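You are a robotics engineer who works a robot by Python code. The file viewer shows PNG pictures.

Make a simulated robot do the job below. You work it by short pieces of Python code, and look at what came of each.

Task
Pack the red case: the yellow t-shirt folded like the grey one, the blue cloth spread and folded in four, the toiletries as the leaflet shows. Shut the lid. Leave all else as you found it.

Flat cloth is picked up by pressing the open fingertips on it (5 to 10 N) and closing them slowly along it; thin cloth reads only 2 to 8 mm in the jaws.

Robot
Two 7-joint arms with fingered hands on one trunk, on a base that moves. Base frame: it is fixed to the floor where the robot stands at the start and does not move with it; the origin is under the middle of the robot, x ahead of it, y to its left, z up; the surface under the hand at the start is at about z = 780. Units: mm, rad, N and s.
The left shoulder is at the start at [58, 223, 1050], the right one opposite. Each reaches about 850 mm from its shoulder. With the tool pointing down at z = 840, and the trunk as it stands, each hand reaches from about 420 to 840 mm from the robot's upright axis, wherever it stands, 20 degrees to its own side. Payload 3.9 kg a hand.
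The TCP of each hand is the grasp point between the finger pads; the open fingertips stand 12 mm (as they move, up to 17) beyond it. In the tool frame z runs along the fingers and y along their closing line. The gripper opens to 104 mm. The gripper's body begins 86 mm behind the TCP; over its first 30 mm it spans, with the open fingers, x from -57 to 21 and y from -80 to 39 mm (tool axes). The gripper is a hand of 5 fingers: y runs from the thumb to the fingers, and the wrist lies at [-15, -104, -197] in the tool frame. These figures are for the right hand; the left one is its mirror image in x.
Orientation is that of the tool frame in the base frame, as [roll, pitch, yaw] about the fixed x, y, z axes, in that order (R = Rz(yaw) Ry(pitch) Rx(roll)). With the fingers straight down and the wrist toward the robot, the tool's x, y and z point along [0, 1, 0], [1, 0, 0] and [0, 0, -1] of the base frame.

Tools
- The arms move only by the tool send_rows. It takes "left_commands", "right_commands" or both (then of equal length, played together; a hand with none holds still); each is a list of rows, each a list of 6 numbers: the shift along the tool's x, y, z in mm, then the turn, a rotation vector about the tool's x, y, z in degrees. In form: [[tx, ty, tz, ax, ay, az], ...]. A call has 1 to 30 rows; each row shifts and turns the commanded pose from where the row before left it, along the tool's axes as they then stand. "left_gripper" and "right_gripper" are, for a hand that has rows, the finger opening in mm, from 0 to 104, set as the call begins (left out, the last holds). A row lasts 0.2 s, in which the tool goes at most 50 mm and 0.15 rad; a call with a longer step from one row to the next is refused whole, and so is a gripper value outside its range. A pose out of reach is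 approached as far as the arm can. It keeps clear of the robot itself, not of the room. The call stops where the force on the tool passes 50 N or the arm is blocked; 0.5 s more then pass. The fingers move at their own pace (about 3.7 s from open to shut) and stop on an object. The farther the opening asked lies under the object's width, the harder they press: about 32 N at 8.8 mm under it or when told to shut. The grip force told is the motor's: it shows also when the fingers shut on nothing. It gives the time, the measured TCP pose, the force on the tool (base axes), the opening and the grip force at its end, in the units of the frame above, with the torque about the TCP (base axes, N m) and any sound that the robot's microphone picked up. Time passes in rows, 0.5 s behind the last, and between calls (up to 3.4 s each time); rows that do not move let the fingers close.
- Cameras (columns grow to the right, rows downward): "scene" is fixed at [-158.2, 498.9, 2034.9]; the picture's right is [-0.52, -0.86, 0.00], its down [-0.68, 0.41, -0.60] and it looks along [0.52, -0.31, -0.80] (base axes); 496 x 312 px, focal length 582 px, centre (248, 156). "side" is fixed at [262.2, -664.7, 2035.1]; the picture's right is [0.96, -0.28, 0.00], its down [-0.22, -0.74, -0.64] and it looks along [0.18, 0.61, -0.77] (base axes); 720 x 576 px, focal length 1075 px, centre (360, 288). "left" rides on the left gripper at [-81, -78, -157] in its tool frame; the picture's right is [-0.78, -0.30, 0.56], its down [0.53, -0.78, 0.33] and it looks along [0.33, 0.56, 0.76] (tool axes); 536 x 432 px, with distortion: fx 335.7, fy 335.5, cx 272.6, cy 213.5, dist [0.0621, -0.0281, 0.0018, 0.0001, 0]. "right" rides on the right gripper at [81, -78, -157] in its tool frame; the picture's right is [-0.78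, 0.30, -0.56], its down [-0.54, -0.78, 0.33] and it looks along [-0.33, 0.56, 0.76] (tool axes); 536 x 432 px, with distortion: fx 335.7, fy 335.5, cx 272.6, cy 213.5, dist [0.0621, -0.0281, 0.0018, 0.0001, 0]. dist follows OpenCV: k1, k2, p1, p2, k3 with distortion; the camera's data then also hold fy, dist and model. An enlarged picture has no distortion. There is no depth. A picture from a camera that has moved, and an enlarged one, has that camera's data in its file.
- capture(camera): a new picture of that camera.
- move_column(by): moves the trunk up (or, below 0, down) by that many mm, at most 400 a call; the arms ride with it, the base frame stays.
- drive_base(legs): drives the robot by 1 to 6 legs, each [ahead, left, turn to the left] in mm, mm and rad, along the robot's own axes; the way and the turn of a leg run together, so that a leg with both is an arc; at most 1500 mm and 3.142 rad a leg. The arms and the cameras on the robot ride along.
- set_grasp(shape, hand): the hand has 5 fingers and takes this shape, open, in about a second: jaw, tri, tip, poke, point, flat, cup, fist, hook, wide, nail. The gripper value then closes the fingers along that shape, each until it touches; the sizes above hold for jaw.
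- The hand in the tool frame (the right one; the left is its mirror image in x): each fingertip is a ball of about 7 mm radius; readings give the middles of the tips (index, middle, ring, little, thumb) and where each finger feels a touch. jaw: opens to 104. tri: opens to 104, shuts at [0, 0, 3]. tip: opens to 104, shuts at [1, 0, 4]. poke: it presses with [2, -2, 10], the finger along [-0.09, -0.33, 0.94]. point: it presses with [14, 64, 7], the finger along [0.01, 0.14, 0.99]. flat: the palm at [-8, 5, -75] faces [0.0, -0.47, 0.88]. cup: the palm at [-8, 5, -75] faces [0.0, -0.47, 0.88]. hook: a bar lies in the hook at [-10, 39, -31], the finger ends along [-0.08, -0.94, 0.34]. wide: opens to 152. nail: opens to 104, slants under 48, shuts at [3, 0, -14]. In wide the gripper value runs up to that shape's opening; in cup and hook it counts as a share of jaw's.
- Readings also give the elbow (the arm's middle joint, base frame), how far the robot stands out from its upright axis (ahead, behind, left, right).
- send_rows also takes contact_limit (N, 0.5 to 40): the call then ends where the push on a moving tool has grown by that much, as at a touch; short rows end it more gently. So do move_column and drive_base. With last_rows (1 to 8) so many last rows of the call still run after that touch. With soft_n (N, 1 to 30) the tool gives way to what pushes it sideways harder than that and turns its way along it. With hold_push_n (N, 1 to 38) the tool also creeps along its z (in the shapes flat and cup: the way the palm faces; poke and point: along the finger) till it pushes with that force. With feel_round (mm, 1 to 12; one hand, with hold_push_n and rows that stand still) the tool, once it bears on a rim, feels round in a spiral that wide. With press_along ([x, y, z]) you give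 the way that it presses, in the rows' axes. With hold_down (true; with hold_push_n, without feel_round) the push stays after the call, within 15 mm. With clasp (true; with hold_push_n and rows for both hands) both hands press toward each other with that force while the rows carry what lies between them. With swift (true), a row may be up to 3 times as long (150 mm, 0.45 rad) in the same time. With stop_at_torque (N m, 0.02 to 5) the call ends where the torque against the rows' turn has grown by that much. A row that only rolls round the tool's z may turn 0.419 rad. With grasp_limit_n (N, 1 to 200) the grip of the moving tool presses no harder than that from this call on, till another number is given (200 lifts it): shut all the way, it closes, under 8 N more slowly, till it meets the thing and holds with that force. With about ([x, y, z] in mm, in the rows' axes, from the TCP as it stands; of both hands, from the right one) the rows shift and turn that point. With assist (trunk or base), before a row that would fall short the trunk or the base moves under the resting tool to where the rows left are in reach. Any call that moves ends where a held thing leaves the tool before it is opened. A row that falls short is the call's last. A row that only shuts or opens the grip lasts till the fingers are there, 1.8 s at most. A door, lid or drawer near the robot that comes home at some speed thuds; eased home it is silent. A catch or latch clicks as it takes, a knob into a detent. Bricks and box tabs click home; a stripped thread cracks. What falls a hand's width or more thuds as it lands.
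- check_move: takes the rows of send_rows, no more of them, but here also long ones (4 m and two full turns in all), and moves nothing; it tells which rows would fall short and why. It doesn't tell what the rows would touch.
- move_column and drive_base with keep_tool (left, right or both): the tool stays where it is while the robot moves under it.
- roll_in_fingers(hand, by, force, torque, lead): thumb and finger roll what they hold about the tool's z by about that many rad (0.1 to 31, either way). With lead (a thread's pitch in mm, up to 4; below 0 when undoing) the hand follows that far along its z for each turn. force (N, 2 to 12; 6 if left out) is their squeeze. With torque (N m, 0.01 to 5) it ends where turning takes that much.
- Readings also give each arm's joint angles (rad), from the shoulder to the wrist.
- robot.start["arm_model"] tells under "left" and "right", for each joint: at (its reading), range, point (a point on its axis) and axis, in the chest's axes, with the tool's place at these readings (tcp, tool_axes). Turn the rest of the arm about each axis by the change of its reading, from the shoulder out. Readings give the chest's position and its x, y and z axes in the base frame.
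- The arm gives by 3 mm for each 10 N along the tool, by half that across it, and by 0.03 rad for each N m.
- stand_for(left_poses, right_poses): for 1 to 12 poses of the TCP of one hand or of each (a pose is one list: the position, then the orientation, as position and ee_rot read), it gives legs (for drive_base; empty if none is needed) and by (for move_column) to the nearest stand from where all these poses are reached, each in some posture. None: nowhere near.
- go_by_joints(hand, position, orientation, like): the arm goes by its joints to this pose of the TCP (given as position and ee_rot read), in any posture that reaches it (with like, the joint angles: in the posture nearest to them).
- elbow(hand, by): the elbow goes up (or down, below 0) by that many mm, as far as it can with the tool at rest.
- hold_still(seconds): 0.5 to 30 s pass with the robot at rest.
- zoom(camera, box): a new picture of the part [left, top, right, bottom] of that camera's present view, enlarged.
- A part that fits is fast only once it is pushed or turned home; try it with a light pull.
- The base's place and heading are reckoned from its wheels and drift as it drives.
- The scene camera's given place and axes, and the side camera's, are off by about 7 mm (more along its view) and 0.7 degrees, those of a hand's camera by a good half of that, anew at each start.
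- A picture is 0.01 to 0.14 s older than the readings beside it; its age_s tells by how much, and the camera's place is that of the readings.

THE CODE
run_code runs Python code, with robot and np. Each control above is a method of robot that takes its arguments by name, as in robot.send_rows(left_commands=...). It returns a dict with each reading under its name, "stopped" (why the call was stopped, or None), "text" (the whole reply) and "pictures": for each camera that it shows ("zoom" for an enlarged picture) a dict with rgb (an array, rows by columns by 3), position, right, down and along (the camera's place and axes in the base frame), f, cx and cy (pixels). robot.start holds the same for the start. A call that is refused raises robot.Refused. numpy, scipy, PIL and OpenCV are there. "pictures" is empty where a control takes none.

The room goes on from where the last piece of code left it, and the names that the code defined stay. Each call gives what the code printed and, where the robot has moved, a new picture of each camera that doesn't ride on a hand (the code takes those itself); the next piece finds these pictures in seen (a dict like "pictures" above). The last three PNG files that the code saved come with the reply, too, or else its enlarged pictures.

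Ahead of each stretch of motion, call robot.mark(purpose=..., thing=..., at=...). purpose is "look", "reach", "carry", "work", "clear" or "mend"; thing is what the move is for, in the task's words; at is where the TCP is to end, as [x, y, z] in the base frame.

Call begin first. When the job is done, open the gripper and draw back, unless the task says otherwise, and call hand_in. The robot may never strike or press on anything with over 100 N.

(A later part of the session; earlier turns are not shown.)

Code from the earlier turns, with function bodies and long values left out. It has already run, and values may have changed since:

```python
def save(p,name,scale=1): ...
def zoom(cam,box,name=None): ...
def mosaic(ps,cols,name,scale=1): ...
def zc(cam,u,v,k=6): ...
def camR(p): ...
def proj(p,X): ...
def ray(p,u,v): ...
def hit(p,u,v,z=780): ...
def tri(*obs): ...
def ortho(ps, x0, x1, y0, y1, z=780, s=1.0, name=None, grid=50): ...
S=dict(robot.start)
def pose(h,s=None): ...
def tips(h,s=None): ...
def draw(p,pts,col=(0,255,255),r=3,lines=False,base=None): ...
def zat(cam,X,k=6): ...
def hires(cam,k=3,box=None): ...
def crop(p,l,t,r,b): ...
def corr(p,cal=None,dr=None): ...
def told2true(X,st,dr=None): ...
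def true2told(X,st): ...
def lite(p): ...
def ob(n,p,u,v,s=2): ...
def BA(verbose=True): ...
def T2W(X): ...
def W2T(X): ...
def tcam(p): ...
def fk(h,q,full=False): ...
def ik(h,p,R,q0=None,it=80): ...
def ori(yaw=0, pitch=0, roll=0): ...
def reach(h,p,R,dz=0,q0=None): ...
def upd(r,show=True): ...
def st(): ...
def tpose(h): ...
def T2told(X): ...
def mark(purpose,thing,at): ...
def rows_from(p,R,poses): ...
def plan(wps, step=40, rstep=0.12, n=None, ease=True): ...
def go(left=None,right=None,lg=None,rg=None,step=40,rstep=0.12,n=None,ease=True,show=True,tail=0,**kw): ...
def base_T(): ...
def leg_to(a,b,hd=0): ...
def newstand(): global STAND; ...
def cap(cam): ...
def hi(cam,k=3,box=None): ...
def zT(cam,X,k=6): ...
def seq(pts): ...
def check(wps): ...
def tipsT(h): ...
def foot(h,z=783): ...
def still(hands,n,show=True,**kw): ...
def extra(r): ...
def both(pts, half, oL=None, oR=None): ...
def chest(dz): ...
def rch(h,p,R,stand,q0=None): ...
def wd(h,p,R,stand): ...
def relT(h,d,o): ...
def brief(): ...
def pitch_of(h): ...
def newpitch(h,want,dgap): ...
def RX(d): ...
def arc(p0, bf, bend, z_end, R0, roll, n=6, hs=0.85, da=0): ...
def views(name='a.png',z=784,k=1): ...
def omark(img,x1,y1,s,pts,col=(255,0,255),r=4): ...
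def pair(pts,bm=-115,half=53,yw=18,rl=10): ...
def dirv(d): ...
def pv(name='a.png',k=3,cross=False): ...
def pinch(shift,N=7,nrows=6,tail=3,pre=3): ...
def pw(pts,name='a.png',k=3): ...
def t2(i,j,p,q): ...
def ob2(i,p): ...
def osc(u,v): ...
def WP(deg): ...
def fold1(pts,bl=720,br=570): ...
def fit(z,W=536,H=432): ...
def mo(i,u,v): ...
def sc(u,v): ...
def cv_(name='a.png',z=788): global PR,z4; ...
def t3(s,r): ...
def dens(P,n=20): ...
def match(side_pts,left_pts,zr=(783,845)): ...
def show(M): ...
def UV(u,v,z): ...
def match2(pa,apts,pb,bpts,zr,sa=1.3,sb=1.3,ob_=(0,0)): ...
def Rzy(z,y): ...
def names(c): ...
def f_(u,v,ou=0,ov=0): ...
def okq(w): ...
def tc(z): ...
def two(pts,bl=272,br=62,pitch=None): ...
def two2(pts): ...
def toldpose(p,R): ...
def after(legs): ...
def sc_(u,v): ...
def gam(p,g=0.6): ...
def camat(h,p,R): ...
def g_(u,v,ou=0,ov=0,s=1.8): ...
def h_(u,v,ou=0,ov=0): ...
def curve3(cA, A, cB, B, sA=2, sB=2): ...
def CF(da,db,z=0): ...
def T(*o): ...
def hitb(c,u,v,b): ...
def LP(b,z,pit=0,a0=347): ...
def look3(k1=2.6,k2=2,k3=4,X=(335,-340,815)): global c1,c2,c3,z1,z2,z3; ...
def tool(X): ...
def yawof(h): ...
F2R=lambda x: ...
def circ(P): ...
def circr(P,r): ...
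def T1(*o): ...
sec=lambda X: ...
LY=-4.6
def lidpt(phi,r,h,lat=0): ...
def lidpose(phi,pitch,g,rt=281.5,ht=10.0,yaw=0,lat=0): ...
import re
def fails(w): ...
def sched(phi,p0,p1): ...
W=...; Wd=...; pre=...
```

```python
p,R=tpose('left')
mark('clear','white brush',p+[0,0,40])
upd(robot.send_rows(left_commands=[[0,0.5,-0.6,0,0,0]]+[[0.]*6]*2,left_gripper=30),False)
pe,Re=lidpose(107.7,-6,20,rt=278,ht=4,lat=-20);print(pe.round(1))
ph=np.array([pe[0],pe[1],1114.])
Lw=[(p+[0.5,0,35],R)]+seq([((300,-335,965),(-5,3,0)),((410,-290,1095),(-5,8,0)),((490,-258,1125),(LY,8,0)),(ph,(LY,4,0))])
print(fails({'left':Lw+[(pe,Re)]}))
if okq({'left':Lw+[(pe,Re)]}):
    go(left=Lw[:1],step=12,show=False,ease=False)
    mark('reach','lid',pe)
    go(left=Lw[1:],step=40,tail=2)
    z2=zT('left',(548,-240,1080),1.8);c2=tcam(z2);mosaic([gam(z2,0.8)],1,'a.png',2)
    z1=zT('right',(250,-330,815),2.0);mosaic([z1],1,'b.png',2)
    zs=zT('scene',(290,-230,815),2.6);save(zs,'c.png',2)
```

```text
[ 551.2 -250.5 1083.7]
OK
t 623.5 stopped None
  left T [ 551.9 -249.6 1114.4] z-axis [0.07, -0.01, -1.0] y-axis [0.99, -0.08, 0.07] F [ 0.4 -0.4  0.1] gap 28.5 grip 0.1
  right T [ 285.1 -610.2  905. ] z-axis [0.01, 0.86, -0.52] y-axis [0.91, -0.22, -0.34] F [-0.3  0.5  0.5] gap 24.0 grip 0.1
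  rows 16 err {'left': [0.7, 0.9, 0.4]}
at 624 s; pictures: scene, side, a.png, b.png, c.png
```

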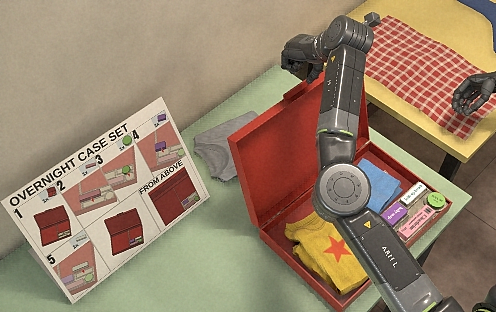

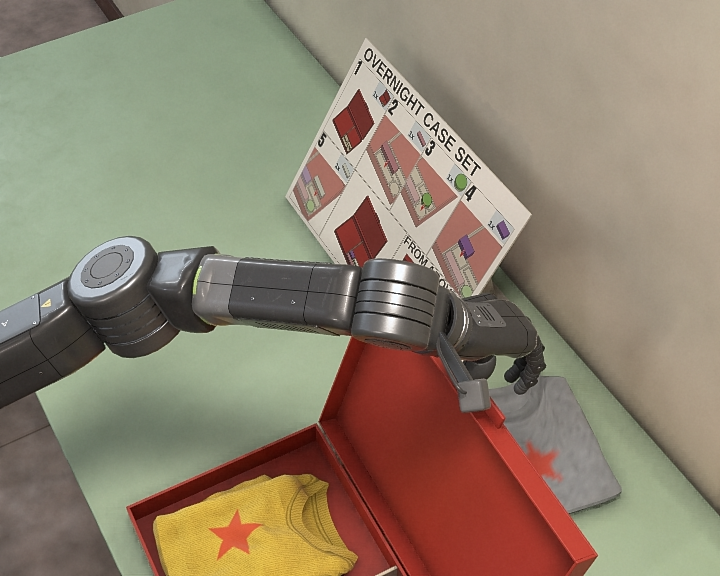

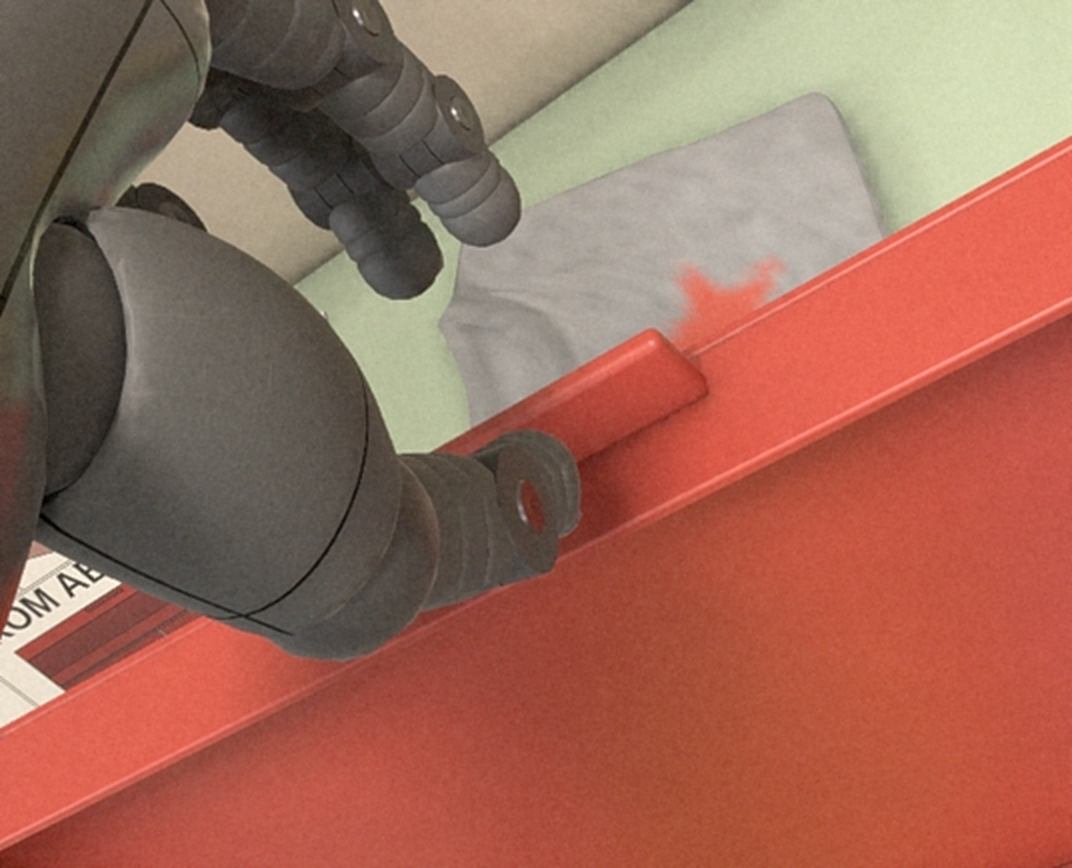

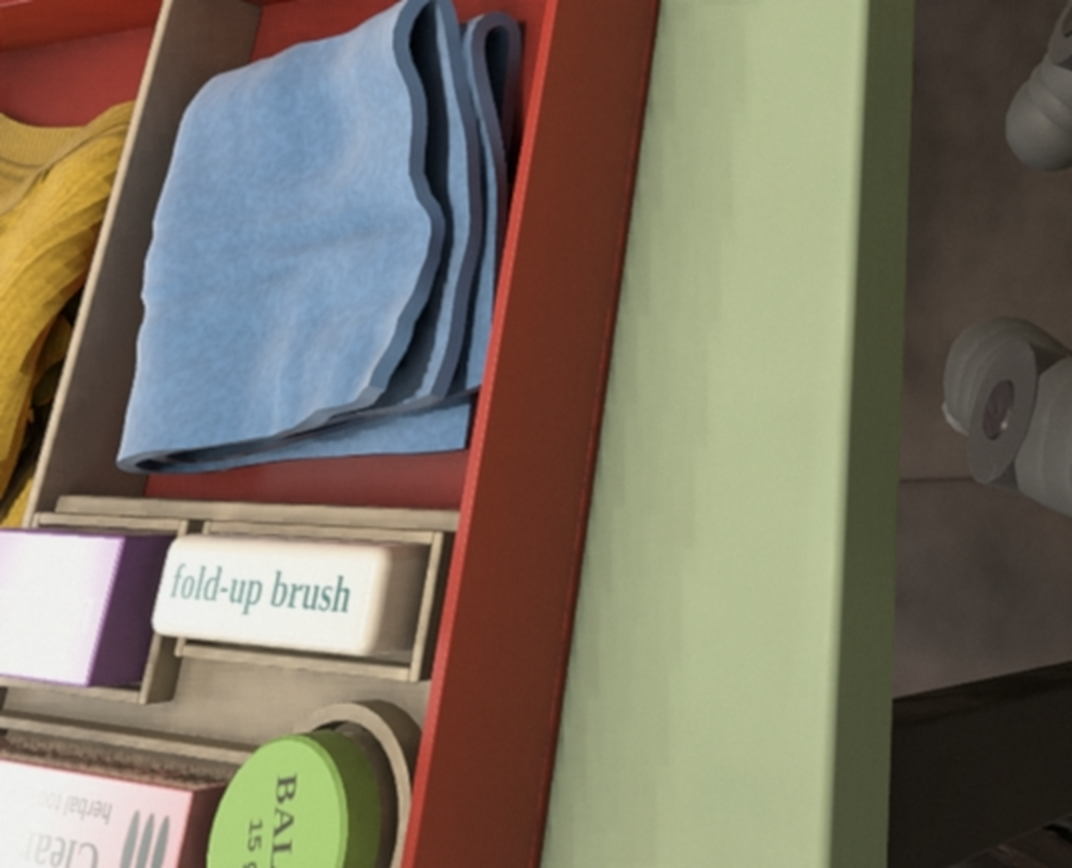

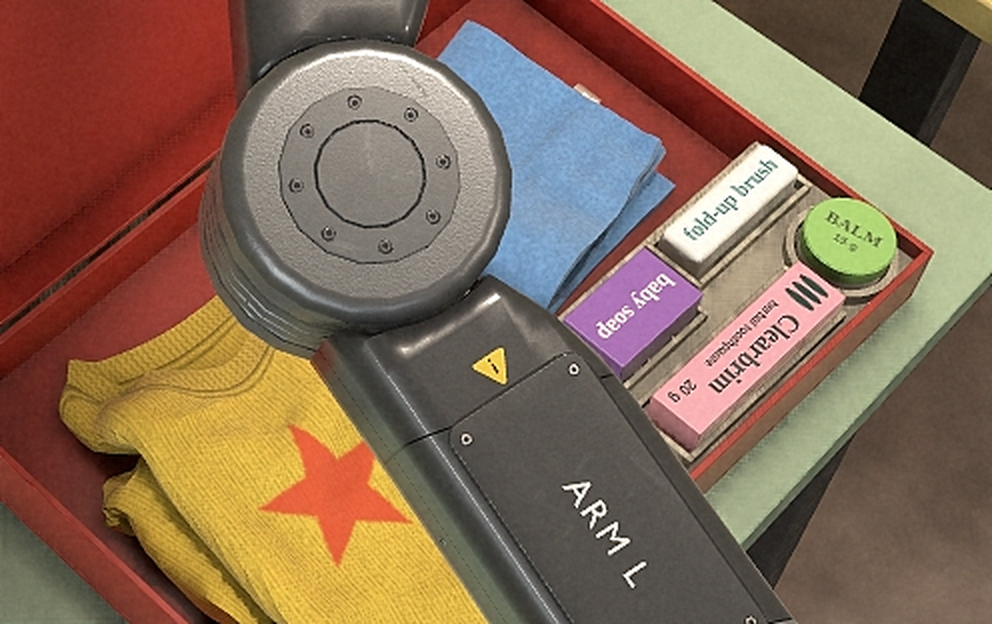

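```python
z1=zT('right',(240,-350,822),4.5);mosaic([z1],1,'a.png',2);c1=tcam(z1)
zs=zT('scene',(225,-335,822),6);save(zs,'b.png',2);c3=tcam(zs)
print('tab R top',hit(c2,652/2,333/2,1086.2).round(1),'R base',hit(c2,706/2,392/2,1069.7).round(1),'rim',[hit(c2,u/2,v/2,1075).round(1).tolist() for u,v in[(1070,306),(600,540),(0,850)]])
print('model',lidpt(107.7,286.5,20,-39).round(1),lidpt(107.7,269,18,-39).round(1),lidpt(107.7,269.7,1.2,-100).round(1),lidpt(107.7,269.7,1.2,-10).round(1),lidpt(107.7,269.7,1.2,100).round(1))
```

```text
tab R top [ 549.6 -269.  1086.2] R base [ 543.2 -268.1 1069.7] rim [[521.7, -323.5, 1075.0], [529.1, -241.0, 1075.0], [540.8, -87.9, 1075.0]]
model [ 549.  -269.4 1085.9] [ 541.8 -268.8 1069.8] [ 521.2 -328.3 1075.6] [ 528.4 -238.6 1075.6] [ 537.2 -129.  1075.6]
at 624 s; pictures: a.png, b.png
```

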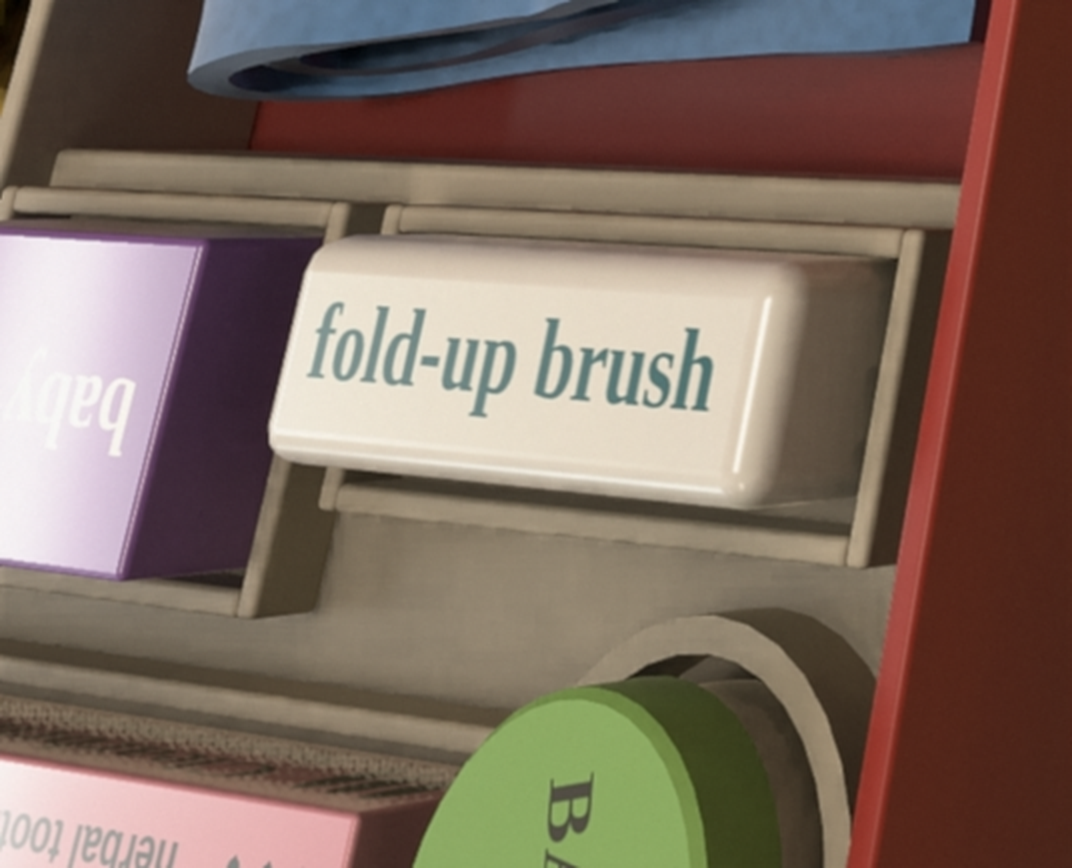

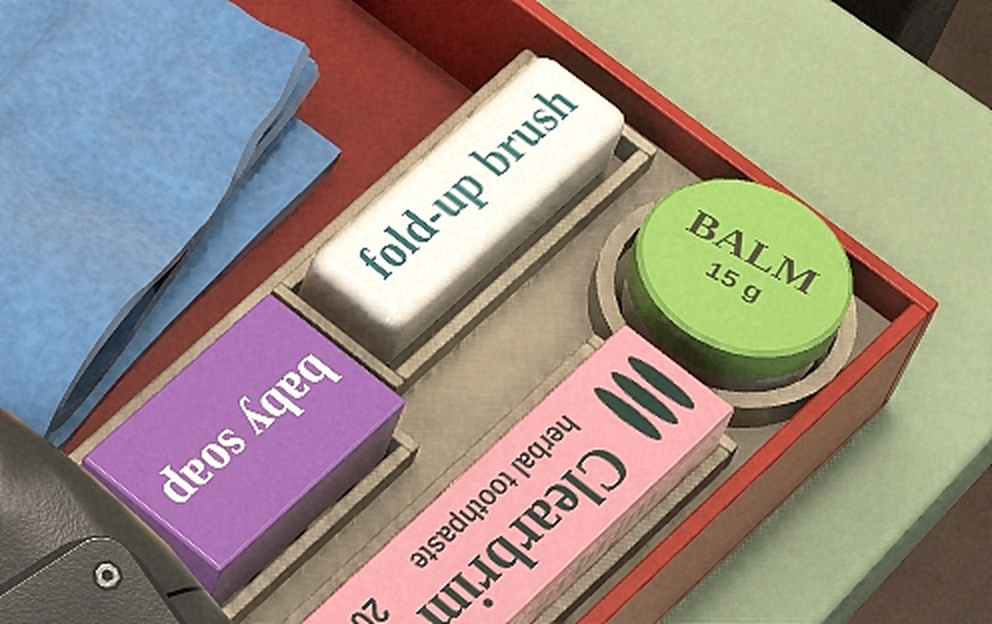

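```python
for k,A,B in[('f foot',(312,377),(388,278)),('h foot',(708,410),(577,108)),('h top',(697,330),(545,97)),('b top',(550,320),(472,160)),('p foot',(479,414),(479,206)),('soap RR',(206,240),(274,295)),('soap FR',(125,578),(403,398)),('pink RR',(359,815),(627,324)),('pocket FR',(848,536),(642,152))]:
    print(k,T1((c1,*A),(c3,*B)))
HG=np.array([447.,-222.,819.])
def sched(phi): return np.interp(phi,[0,15,30,50,70,90,107.7],[33,31,28,22,13,1,-6])
def LPZ(f,g,rt=281.5,ht=10.): return lidpose(f,sched(max(f,0)),g,rt=rt,ht=ht,lat=-20,yaw=-8*(1-f/107.7))
def rh(X,phi):
    o=lidpt(phi,0,0);return np.round([(X-o)@(lidpt(phi,1,0)-o),(X-o)@(lidpt(phi,0,1)-o)],1)
def balls(pR,g,phi):
    p,R=pR;return rh(p+R@[0,-(g/2+8.3),3],phi),rh(p+R@[0,g/2+6.8,3.8],phi)
for f,g,rt,ht in[(107.7,15,277.8,4),(100,15,278.5,1.5),(90,15,279.5,4),(80,15,280.5,8),(70,15,281.5,10),(55,15,281.5,10),(45,24,281.5,10),(30,34,281.5,10),(15,44,281.5,10),(0,44,281.5,10)]:
    print(f,g,balls(LPZ(f,g,rt,ht),g,f))
```

```text
f foot ([245.7, -321.4, 828.6], [1.5, 1.5])
h foot ([241.6, -385.0, 828.5], [0.1, 0.1])
h top ([248.6, -382.3, 828.8], [0.8, 0.8])
b top ([250.4, -358.6, 828.2], [1.0, 1.0])
p foot ([242.0, -349.8, 828.5], [0.5, 0.5])
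soap RR ([260.4, -300.4, 829.9], [2.4, 2.4])
soap FR ([226.0, -298.3, 830.4], [1.7, 1.7])
pink RR ([203.6, -345.2, 831.2], [1.3, 1.3])
pocket FR ([228.3, -394.1, 816.9], [0.4, 0.4])
107.7 15 (array([277.8,   4. ]), array([283.1,  33.6]))
100 15 (array([278.5,   1.5]), array([281.4,  31.5]))
90 15 (array([279.5,   4. ]), array([279.2,  34.1]))
80 15 (array([280.5,   8. ]), array([278.1,  38. ]))
70 15 (array([281.5,  10. ]), array([277. ,  39.7]))
55 15 (array([281.5,  10. ]), array([272.8,  38.8]))
45 24 (array([281.5,  10. ]), array([266.5,  46. ]))
30 34 (array([281.5,  10. ]), array([255. ,  51.1]))
15 44 (array([281.5,  10. ]), array([240.2,  51.9]))
0 44 (array([281.5,  10. ]), array([232. ,  41.5]))
at 624 s; pictures: none, as the robot has not moved
```

```python
G=17
We=[LPZ(107.7,G,297,4.5),LPZ(107.7,G,278.6,4)]
Wa=[LPZ(103,G,278.8,2.5),LPZ(98,G,279,2.5)]
Wb=[LPZ(f,G,rt,ht) for f,rt,ht in[(90,279.8,4),(82,280.5,7),(73,281.3,9.5),(64,281.5,10),(55,281.5,10)]]
Wc=[LPZ(45,26),LPZ(30,36),LPZ(15,45),LPZ(0,45),LPZ(-1.5,45)]
print(fails({'left':We+Wa+Wb+Wc}))
if okq({'left':We+Wa+Wb}):
    mark('reach','lid',We[-1][0])
    go(left=We,lg=G,step=7,rstep=0.05,tail=1)
    print([l for l in S['text'].split('\n') if 'touch' in l],[rh(t,107.7) for t in tipsT('left')[[0,1,4]]])
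    mark('work','lid',Wa[-1][0])
    go(left=Wa,step=6,ease=False,tail=2,contact_limit=6)
    print([l for l in S['text'].split('\n') if 'touch' in l or 'sound' in l or 'mean' in l])
    z2=zT('left',tpose('left')[0],1.8);c2=tcam(z2);mosaic([gam(z2,0.8)],1,'a.png',2)
    z1=zT('right',(240,-350,822),4.5);mosaic([z1],1,'b.png',2)
```

```text
OK
t 626.2 stopped None
  left T [ 550.6 -250.6 1084.8] z-axis [-0.1, 0.01, -0.99] y-axis [0.99, -0.08, -0.1] F [0.8 0.  1.6] gap 17.6 grip 0.1
  right T [ 285.1 -610.1  904.9] z-axis [0.01, 0.86, -0.52] y-axis [0.91, -0.22, -0.34] F [0.1 0.7 0.3] gap 24.0 grip 0.0
  rows 10 err {'left': [-0.0, -0.2, 0.4]}
['left_touch: [-, -, -, -, [-4.3, -19.5, 11.9]]'] [array([284.2,  36.1]), array([284.,  36.]), array([279.3,   4.8])]
t 628.7 stopped None
  left T [ 502.8 -246.7 1095.7] z-axis [-0.04, -0.0, -1.0] y-axis [0.99, -0.09, -0.04] F [ 0.9 -0.2  0. ] gap 15.8 grip 0.2
  right T [ 285.1 -610.   905. ] z-axis [0.01, 0.86, -0.52] y-axis [0.91, -0.22, -0.34] F [0.  0.2 0.4] gap 24.0 grip 0.1
  rows 11 err {'left': [-0.6, 0.1, -1.6]}
['left_mean force: [0.88, -0.06, -0.05]', 'left_touch: [-, [8.4, 9.2, 2.9], -, -, -]', 'right_mean force: [0.08, 0.11, 0.37]']
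at 629 s; pictures: scene, side, a.png, b.png
```

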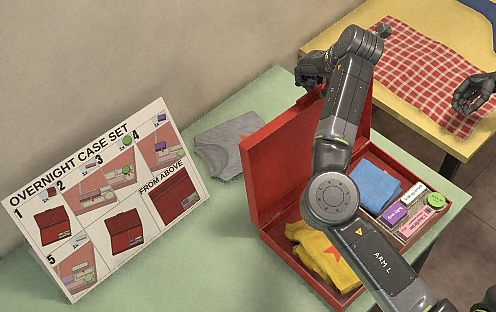

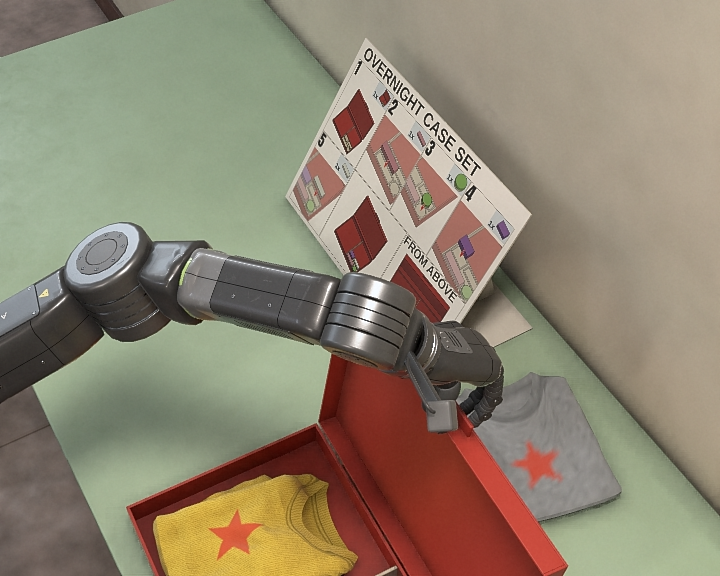

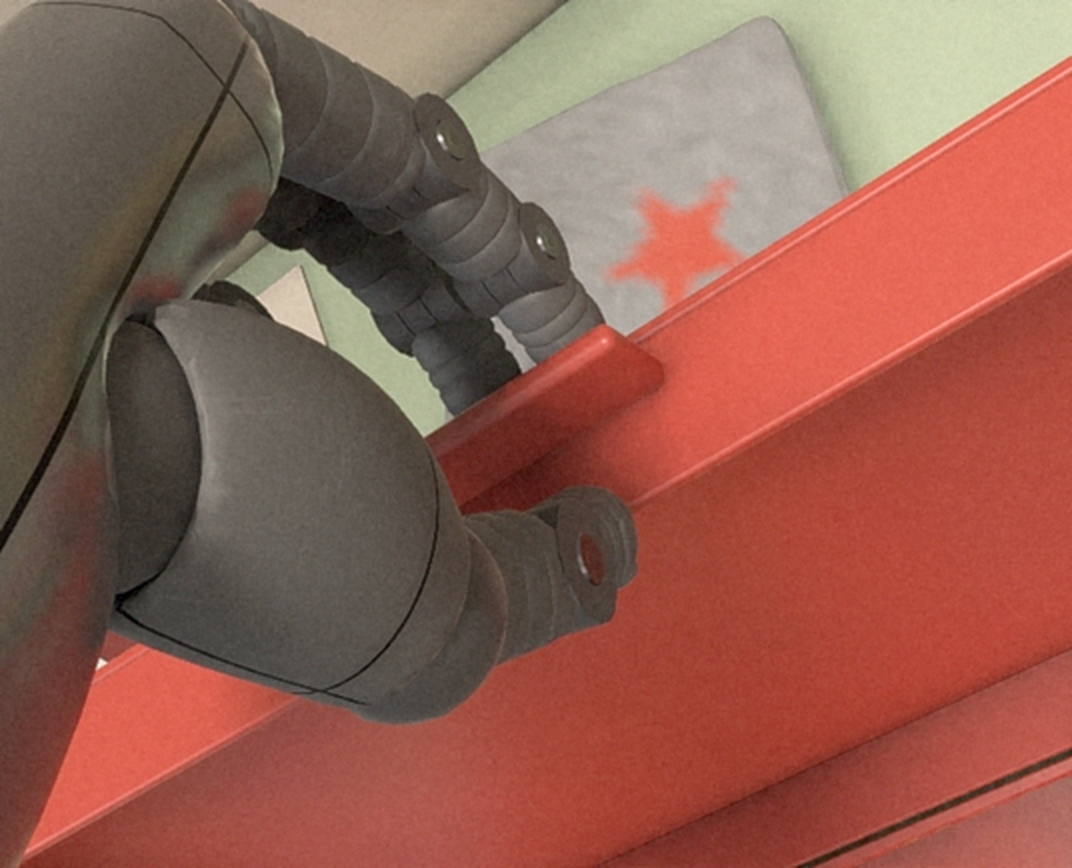

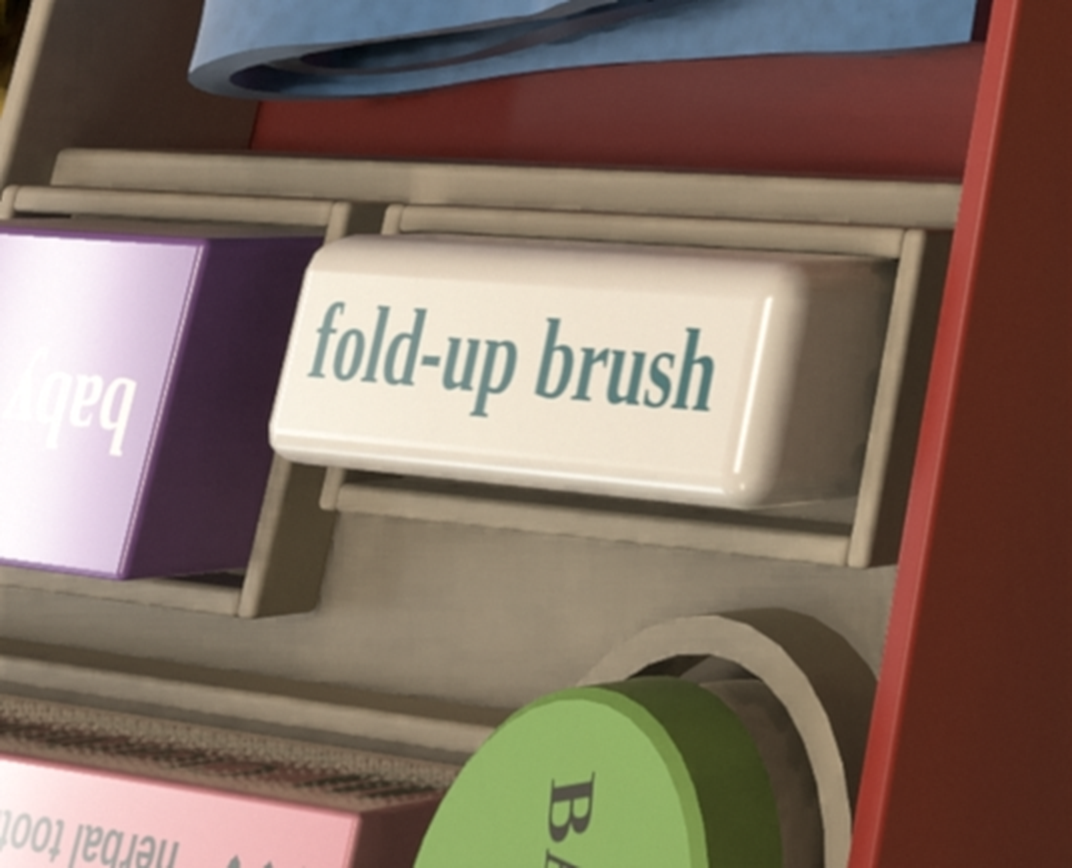

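```python
Wb=[LPZ(f,16,rt,ht) for f,rt,ht in[(90,281,4),(82,281.5,7),(73,282,9.5),(64,282,10),(55,282,10)]]
mark('work','lid',LPZ(0,45)[0])
go(left=Wb,step=15,tail=1)
print([l for l in S['text'].split('\n') if 'touch' in l or 'sound' in l or 'mean' in l],[rh(t,55) for t in tipsT('left')[[0,1,4]]])
z2=zT('left',tpose('left')[0],1.8);c2=tcam(z2);mosaic([gam(z2,0.8)],1,'a.png',2)
z3=zT('side',(300,-230,1050),4);save(z3,'b.png',1.3)
```

```text
t 632.4 stopped None
  left T [ 304.  -231.  1066.1] z-axis [0.34, -0.05, -0.94] y-axis [0.93, -0.14, 0.35] F [-2.5  0.   5.2] gap 16.3 grip 0.2
  right T [ 284.7 -609.7  904.9] z-axis [0.01, 0.86, -0.52] y-axis [0.91, -0.22, -0.34] F [0.3 0.2 0.4] gap 24.0 grip 0.1
  rows 17 err {'left': [-2.5, 0.7, 2.0]}
['left_touch: [[-4.5, 16.3, 11.3], [13.9, 12.9, 10.9], -, -, -]'] [array([277.2,  37.7]), array([275.8,  39.5]), array([285. ,   9.5])]
at 632 s; pictures: scene, side, a.png, b.png
```

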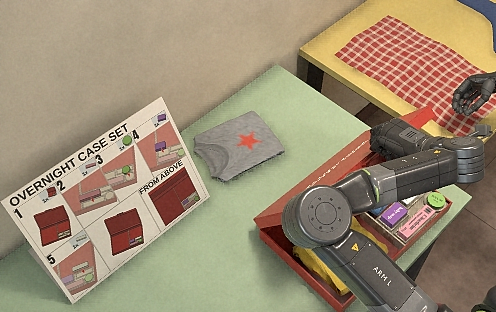

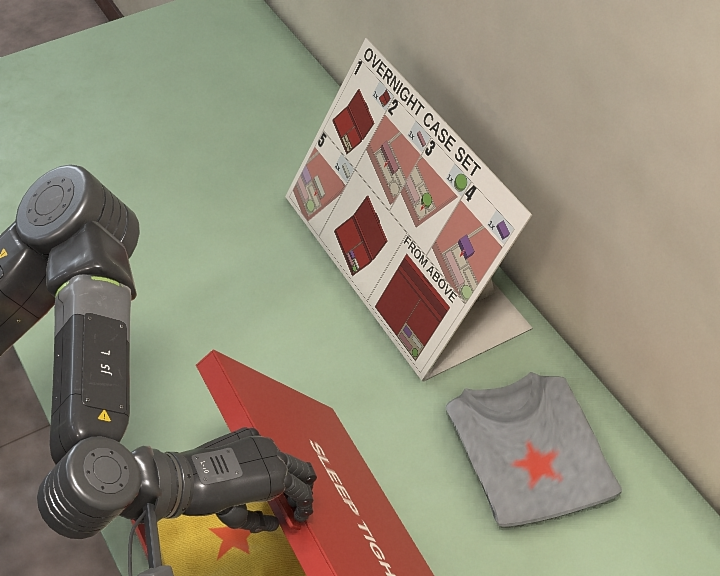

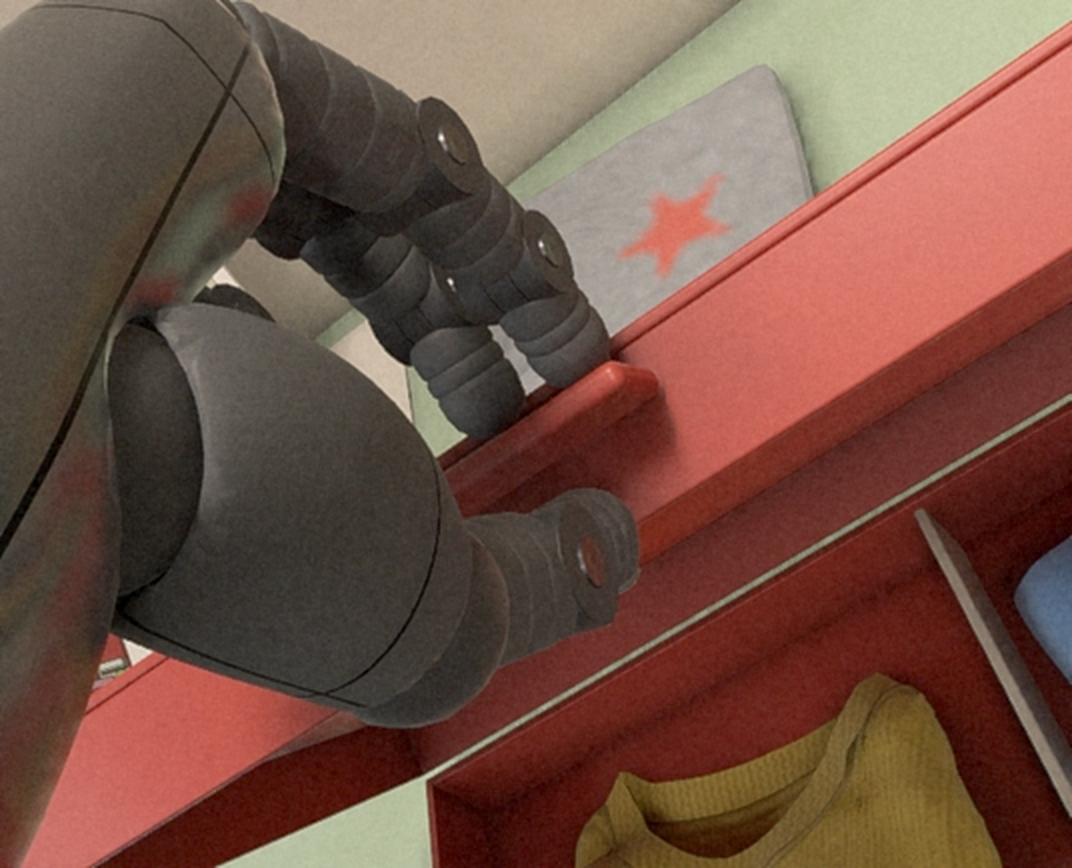

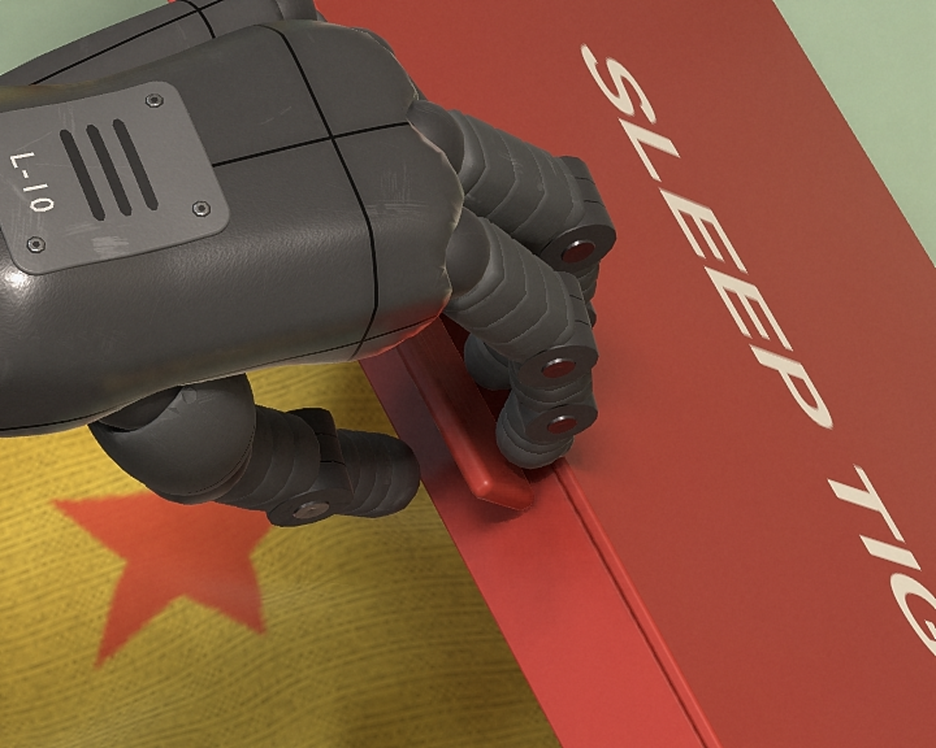

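```python
p,R=tpose('left')
print([rh(p+R@np.array(t),55) for t in([-4.5,16.3,11.3],[13.9,12.9,10.9])])
z1b=zT('right',(240,-350,822),4.5);c1=tcam(z1b);mosaic([z1b],1,'b.png',2)
pr=hi('right',2);save(pr,'a.png',1);cr=tcam(pr)
# tab's right end in the left camera, on the plane of its end face
def hitlat(c,u,v,lat):
    l=lidpt(0,0,0,1)-lidpt(0,0,0,0);d=ray(c,u,v);o=np.array(c['position']);return o+d*((lidpt(0,0,0,lat)-o)@l)/(d@l)
c3=tcam(z3)
print('tab tip',rh(hitlat(c2,612/2,368/2,-38),55),'base',rh(hitlat(c2,658/2,393/2,-38),55))
print(S['left_fingertips'])
```

```text
[array([268.9,  38.2]), array([269.4,  36. ])]
tab tip [287.7  27.1] base [273.   23.2]
[[-8.7, 14.0, 3.4], [8.5, 15.0, 4.0], [24.8, -7.3, -54.7], [35.9, -7.7, -61.9], [-0.8, -15.8, 2.9]]
at 632 s; pictures: b.png, a.png
```

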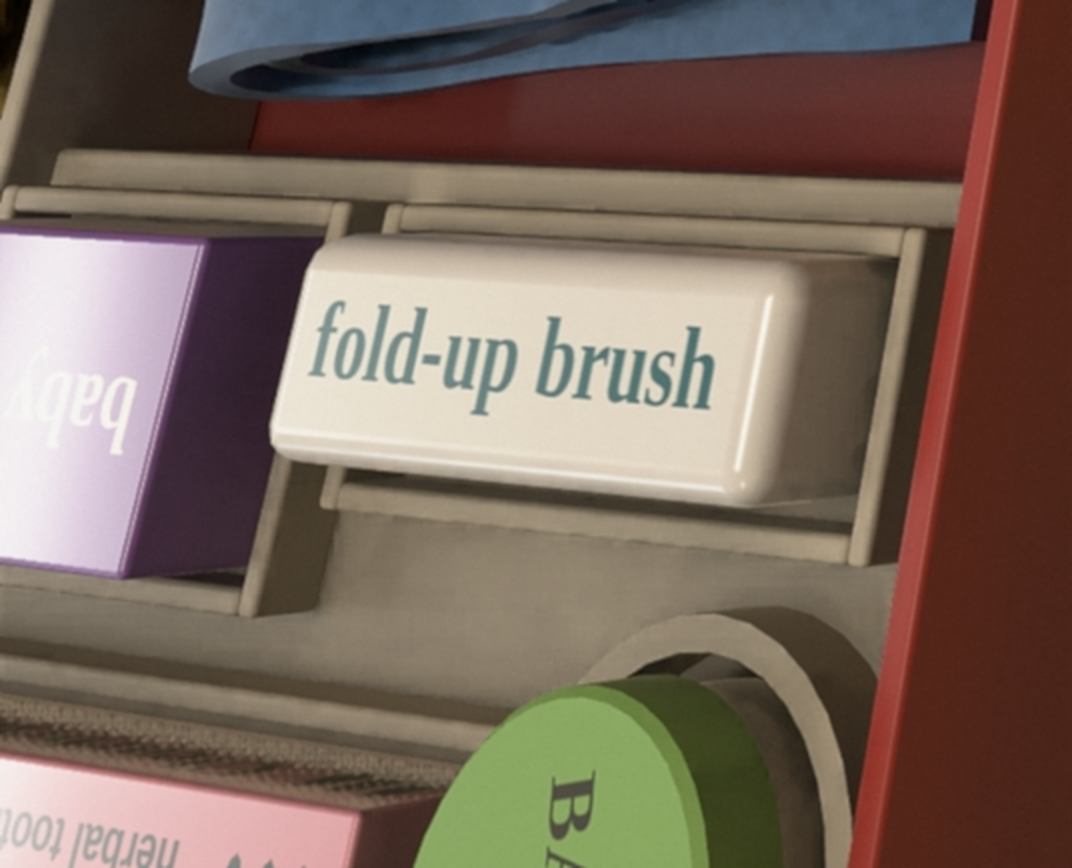

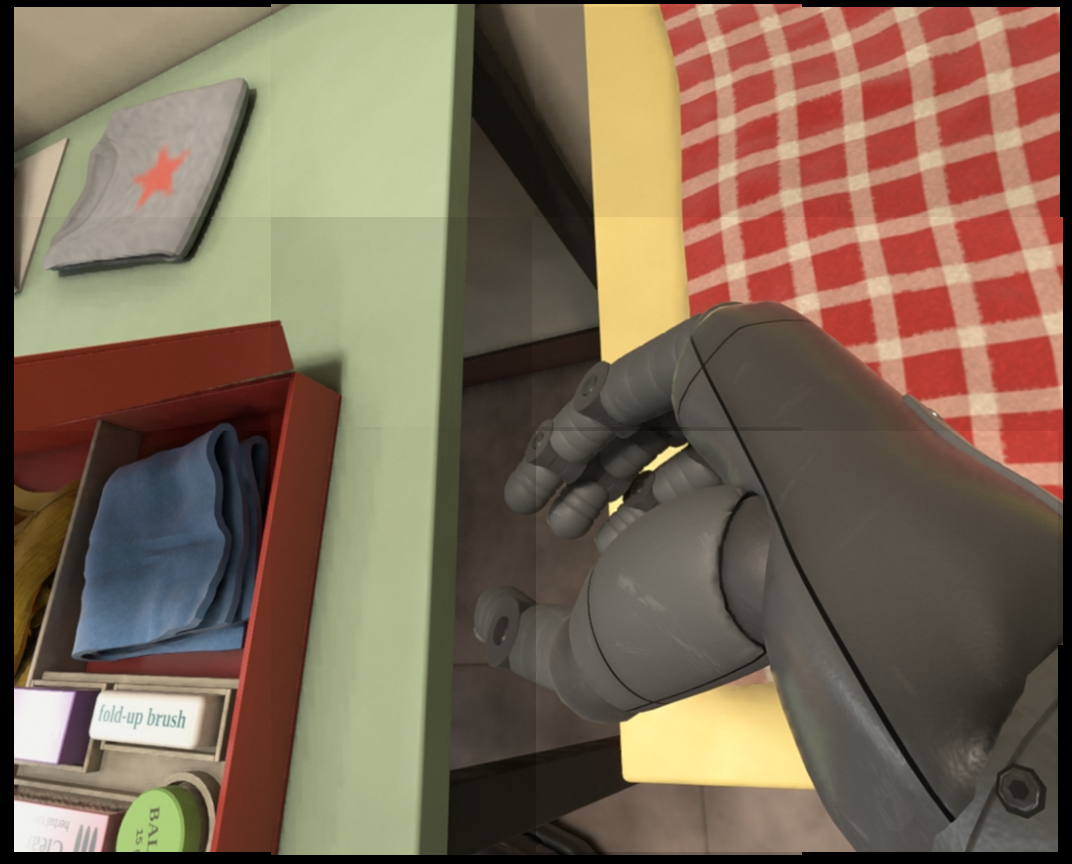

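```python
def LQ(f,pit,g,rt=282.,ht=10.): return lidpose(f,pit,g,rt=rt,ht=ht,lat=-20,yaw=-8*(1-f/107.7))
Wall=[LQ(53,29,16),LQ(45,30,30),LQ(32,30,30),LQ(20,31,45),LQ(8,32,45),LQ(0,33,45),LQ(-1.5,33,45)]
print(fails({'left':Wall}))
if okq({'left':Wall}):
    pc_,Rc_=LPZ(55,16,282,10)
    rows=rows_from(pc_,Rc_,[LQ(55-2*s,19.75+9.25*s,16,282,10+2*s) for s in(0.2,0.5,0.8,1)])+[[0.]*6]*2
    upd(robot.send_rows(left_commands=rows))
    print([l for l in S['text'].split('\n') if 'touch' in l or 'sound' in l or 'mean' in l],[rh(t,53) for t in tipsT('left')[[0,1,4]]])
    z2=zT('left',tpose('left')[0],1.8);c2=tcam(z2);mosaic([gam(z2,0.8)],1,'a.png',2)
    z3=zT('side',(290,-230,1045),4);save(z3,'b.png',1.3)
```

```text
OK
t 634.7 stopped None
  left T [ 298.5 -230.7 1062.3] z-axis [0.48, -0.07, -0.88] y-axis [0.87, -0.13, 0.48] F [ 0.2 -0.4 -0.4] gap 18.4 grip 0.1
  right T [ 285. -610.  905.] z-axis [0.01, 0.86, -0.52] y-axis [0.91, -0.22, -0.34] F [0.1 0.1 0.5] gap 24.0 grip 0.0
['left_mean force: [0.11, -0.18, -0.05]', 'left_touch: [-, -, -, -, [-0.6, -10.6, 2.4]]', 'right_mean force: [0.15, 0.13, 0.51]'] [array([276.2,  43.4]), array([276.1,  44.3]), array([281.8,  12.1])]
at 635 s; pictures: scene, side, a.png, b.png
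```

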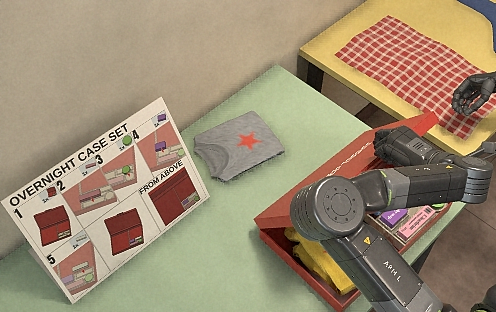

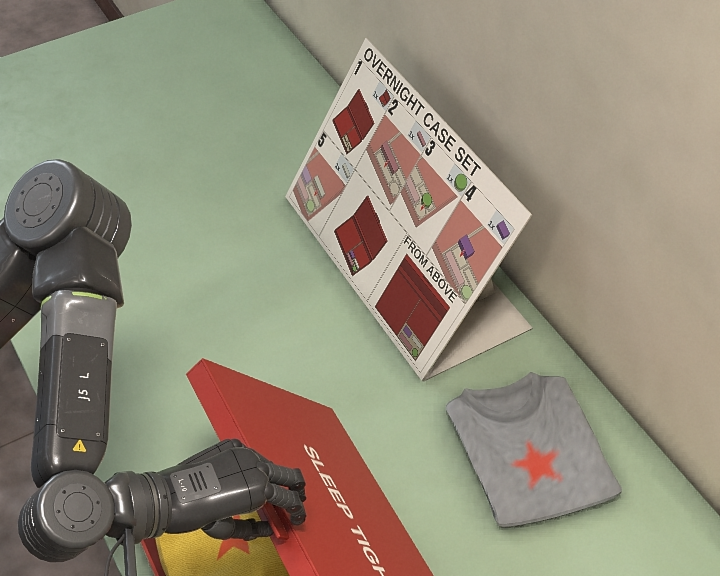

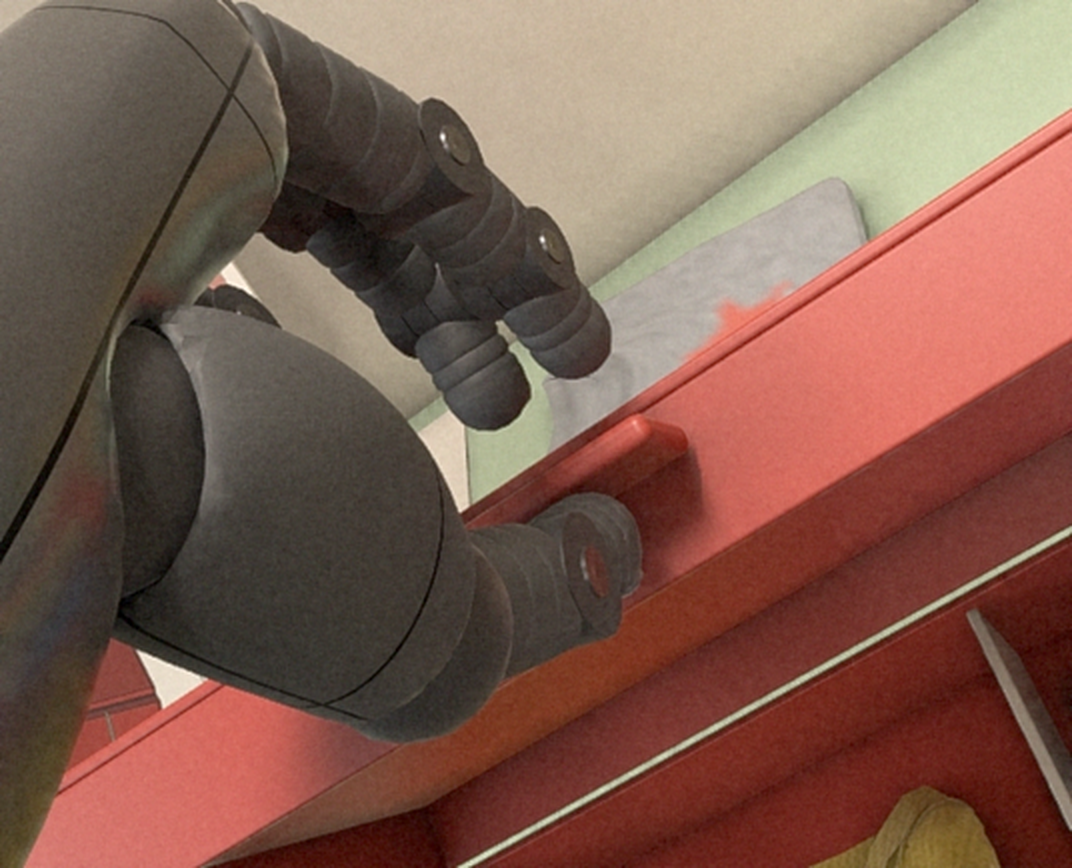

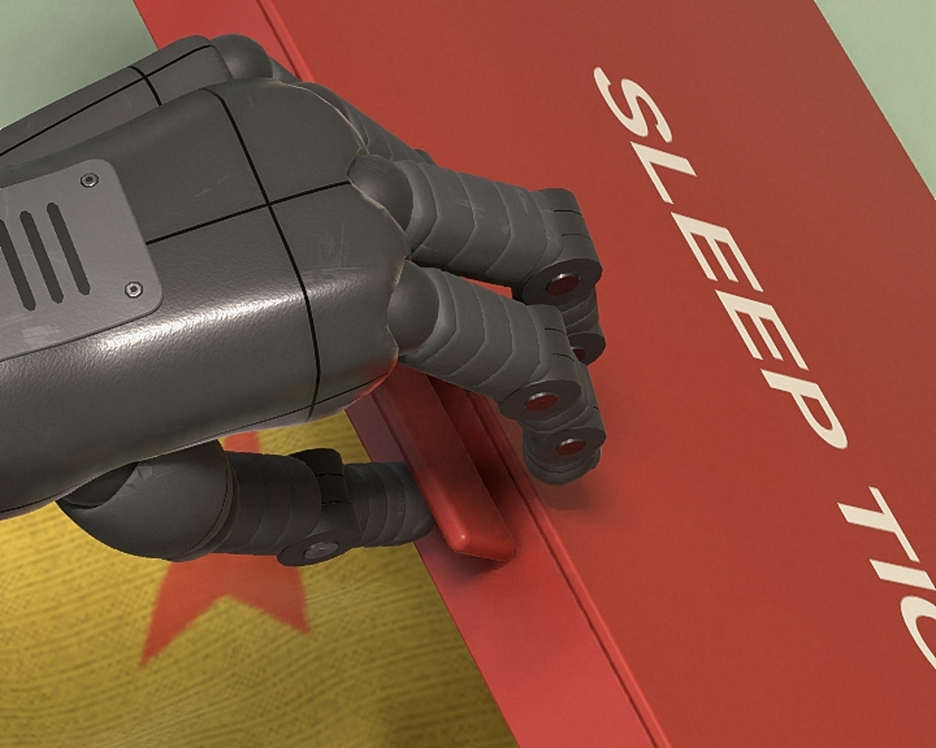

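```python
def pit(f): return float(np.interp(f,[0,20,45,53],[33,31,30,29]))
p,R=tpose('left')
rows=rows_from(p,R,[LQ(f,pit(f),g,281.3,11) for f,g in[(51.5,21),(49,26.5),(46,32),(43,32),(40,32),(37,32),(34,32),(31,32),(28.5,32),(27,32)]])
r=upd(robot.send_rows(left_commands=rows,left_gripper=32),False)
tl=[l for l in S['text'].split('\n') if 'left_touch' in l or 'sound' in l];tp=[rh(t,27) for t in tipsT('left')[[0,1,4]]];print(tl,tp,S['left_ft_force'],r['stopped'])
if not r['stopped'] and tl and '[-, -, -, -, [' in tl[0] and 278<tp[2][0]<285:
    p,R=tpose('left')
    rows=rows_from(p,R,[LQ(f,pit(f),g,281.3,10.5) for f,g in[(25.5,37),(23,42.5),(20,48),(17,48),(14,48),(11,48),(8.5,48),(6.5,48),(4.8,48),(3.4,48),(2.3,48),(1.4,48),(0.7,48),(0.1,48),(-0.4,48),(-0.8,48)]])+[[0.]*6]*2
    r=upd(robot.send_rows(left_commands=rows,left_gripper=48))
    print([l for l in S['text'].split('\n') if 'touch' in l or 'sound' in l or 'mean' in l or 'click' in l or 'heard' in l],[rh(t,0) for t in tipsT('left')[[0,1,4]]])
z2=zT('left',tpose('left')[0]+[0,-30,-10],1.6);c2=tcam(z2);mosaic([gam(z2,0.8)],1,'a.png',2)
z1=zT('right',(260,-410,820),2);mosaic([gam(z1,0.7)],1,'b.png',2)
```

```text
['left_touch: [-, -, -, -, [-0.1, -22.0, -7.2]]'] [array([256.2,  50.3]), array([254.3,  51.1]), array([280.7,  11.4])] [-0.5, -0.2, -0.1] None
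t 641.1 stopped None
  left T [ 188.9 -225.6  849. ] z-axis [0.54, -0.12, -0.84] y-axis [0.82, -0.17, 0.55] F [-1.6 -0.5  8.4] gap 47.7 grip 0.1
  right T [ 284.6 -609.9  904.9] z-axis [0.01, 0.86, -0.52] y-axis [0.91, -0.22, -0.34] F [-0.1  0.3  0.2] gap 24.0 grip 0.1
['left_mean force: [-1.51, -0.3, 7.69]', 'left_touch: [[-8.5, 28.0, 9.3], [8.2, 30.7, 11.9], -, -, -]', 'right_mean force: [-0.06, 0.22, 0.19]'] [array([229.3,  43.1]), array([226.8,  44.4]), array([281.4,   9.7])]
at 641 s; pictures: scene, side, a.png, b.png
```

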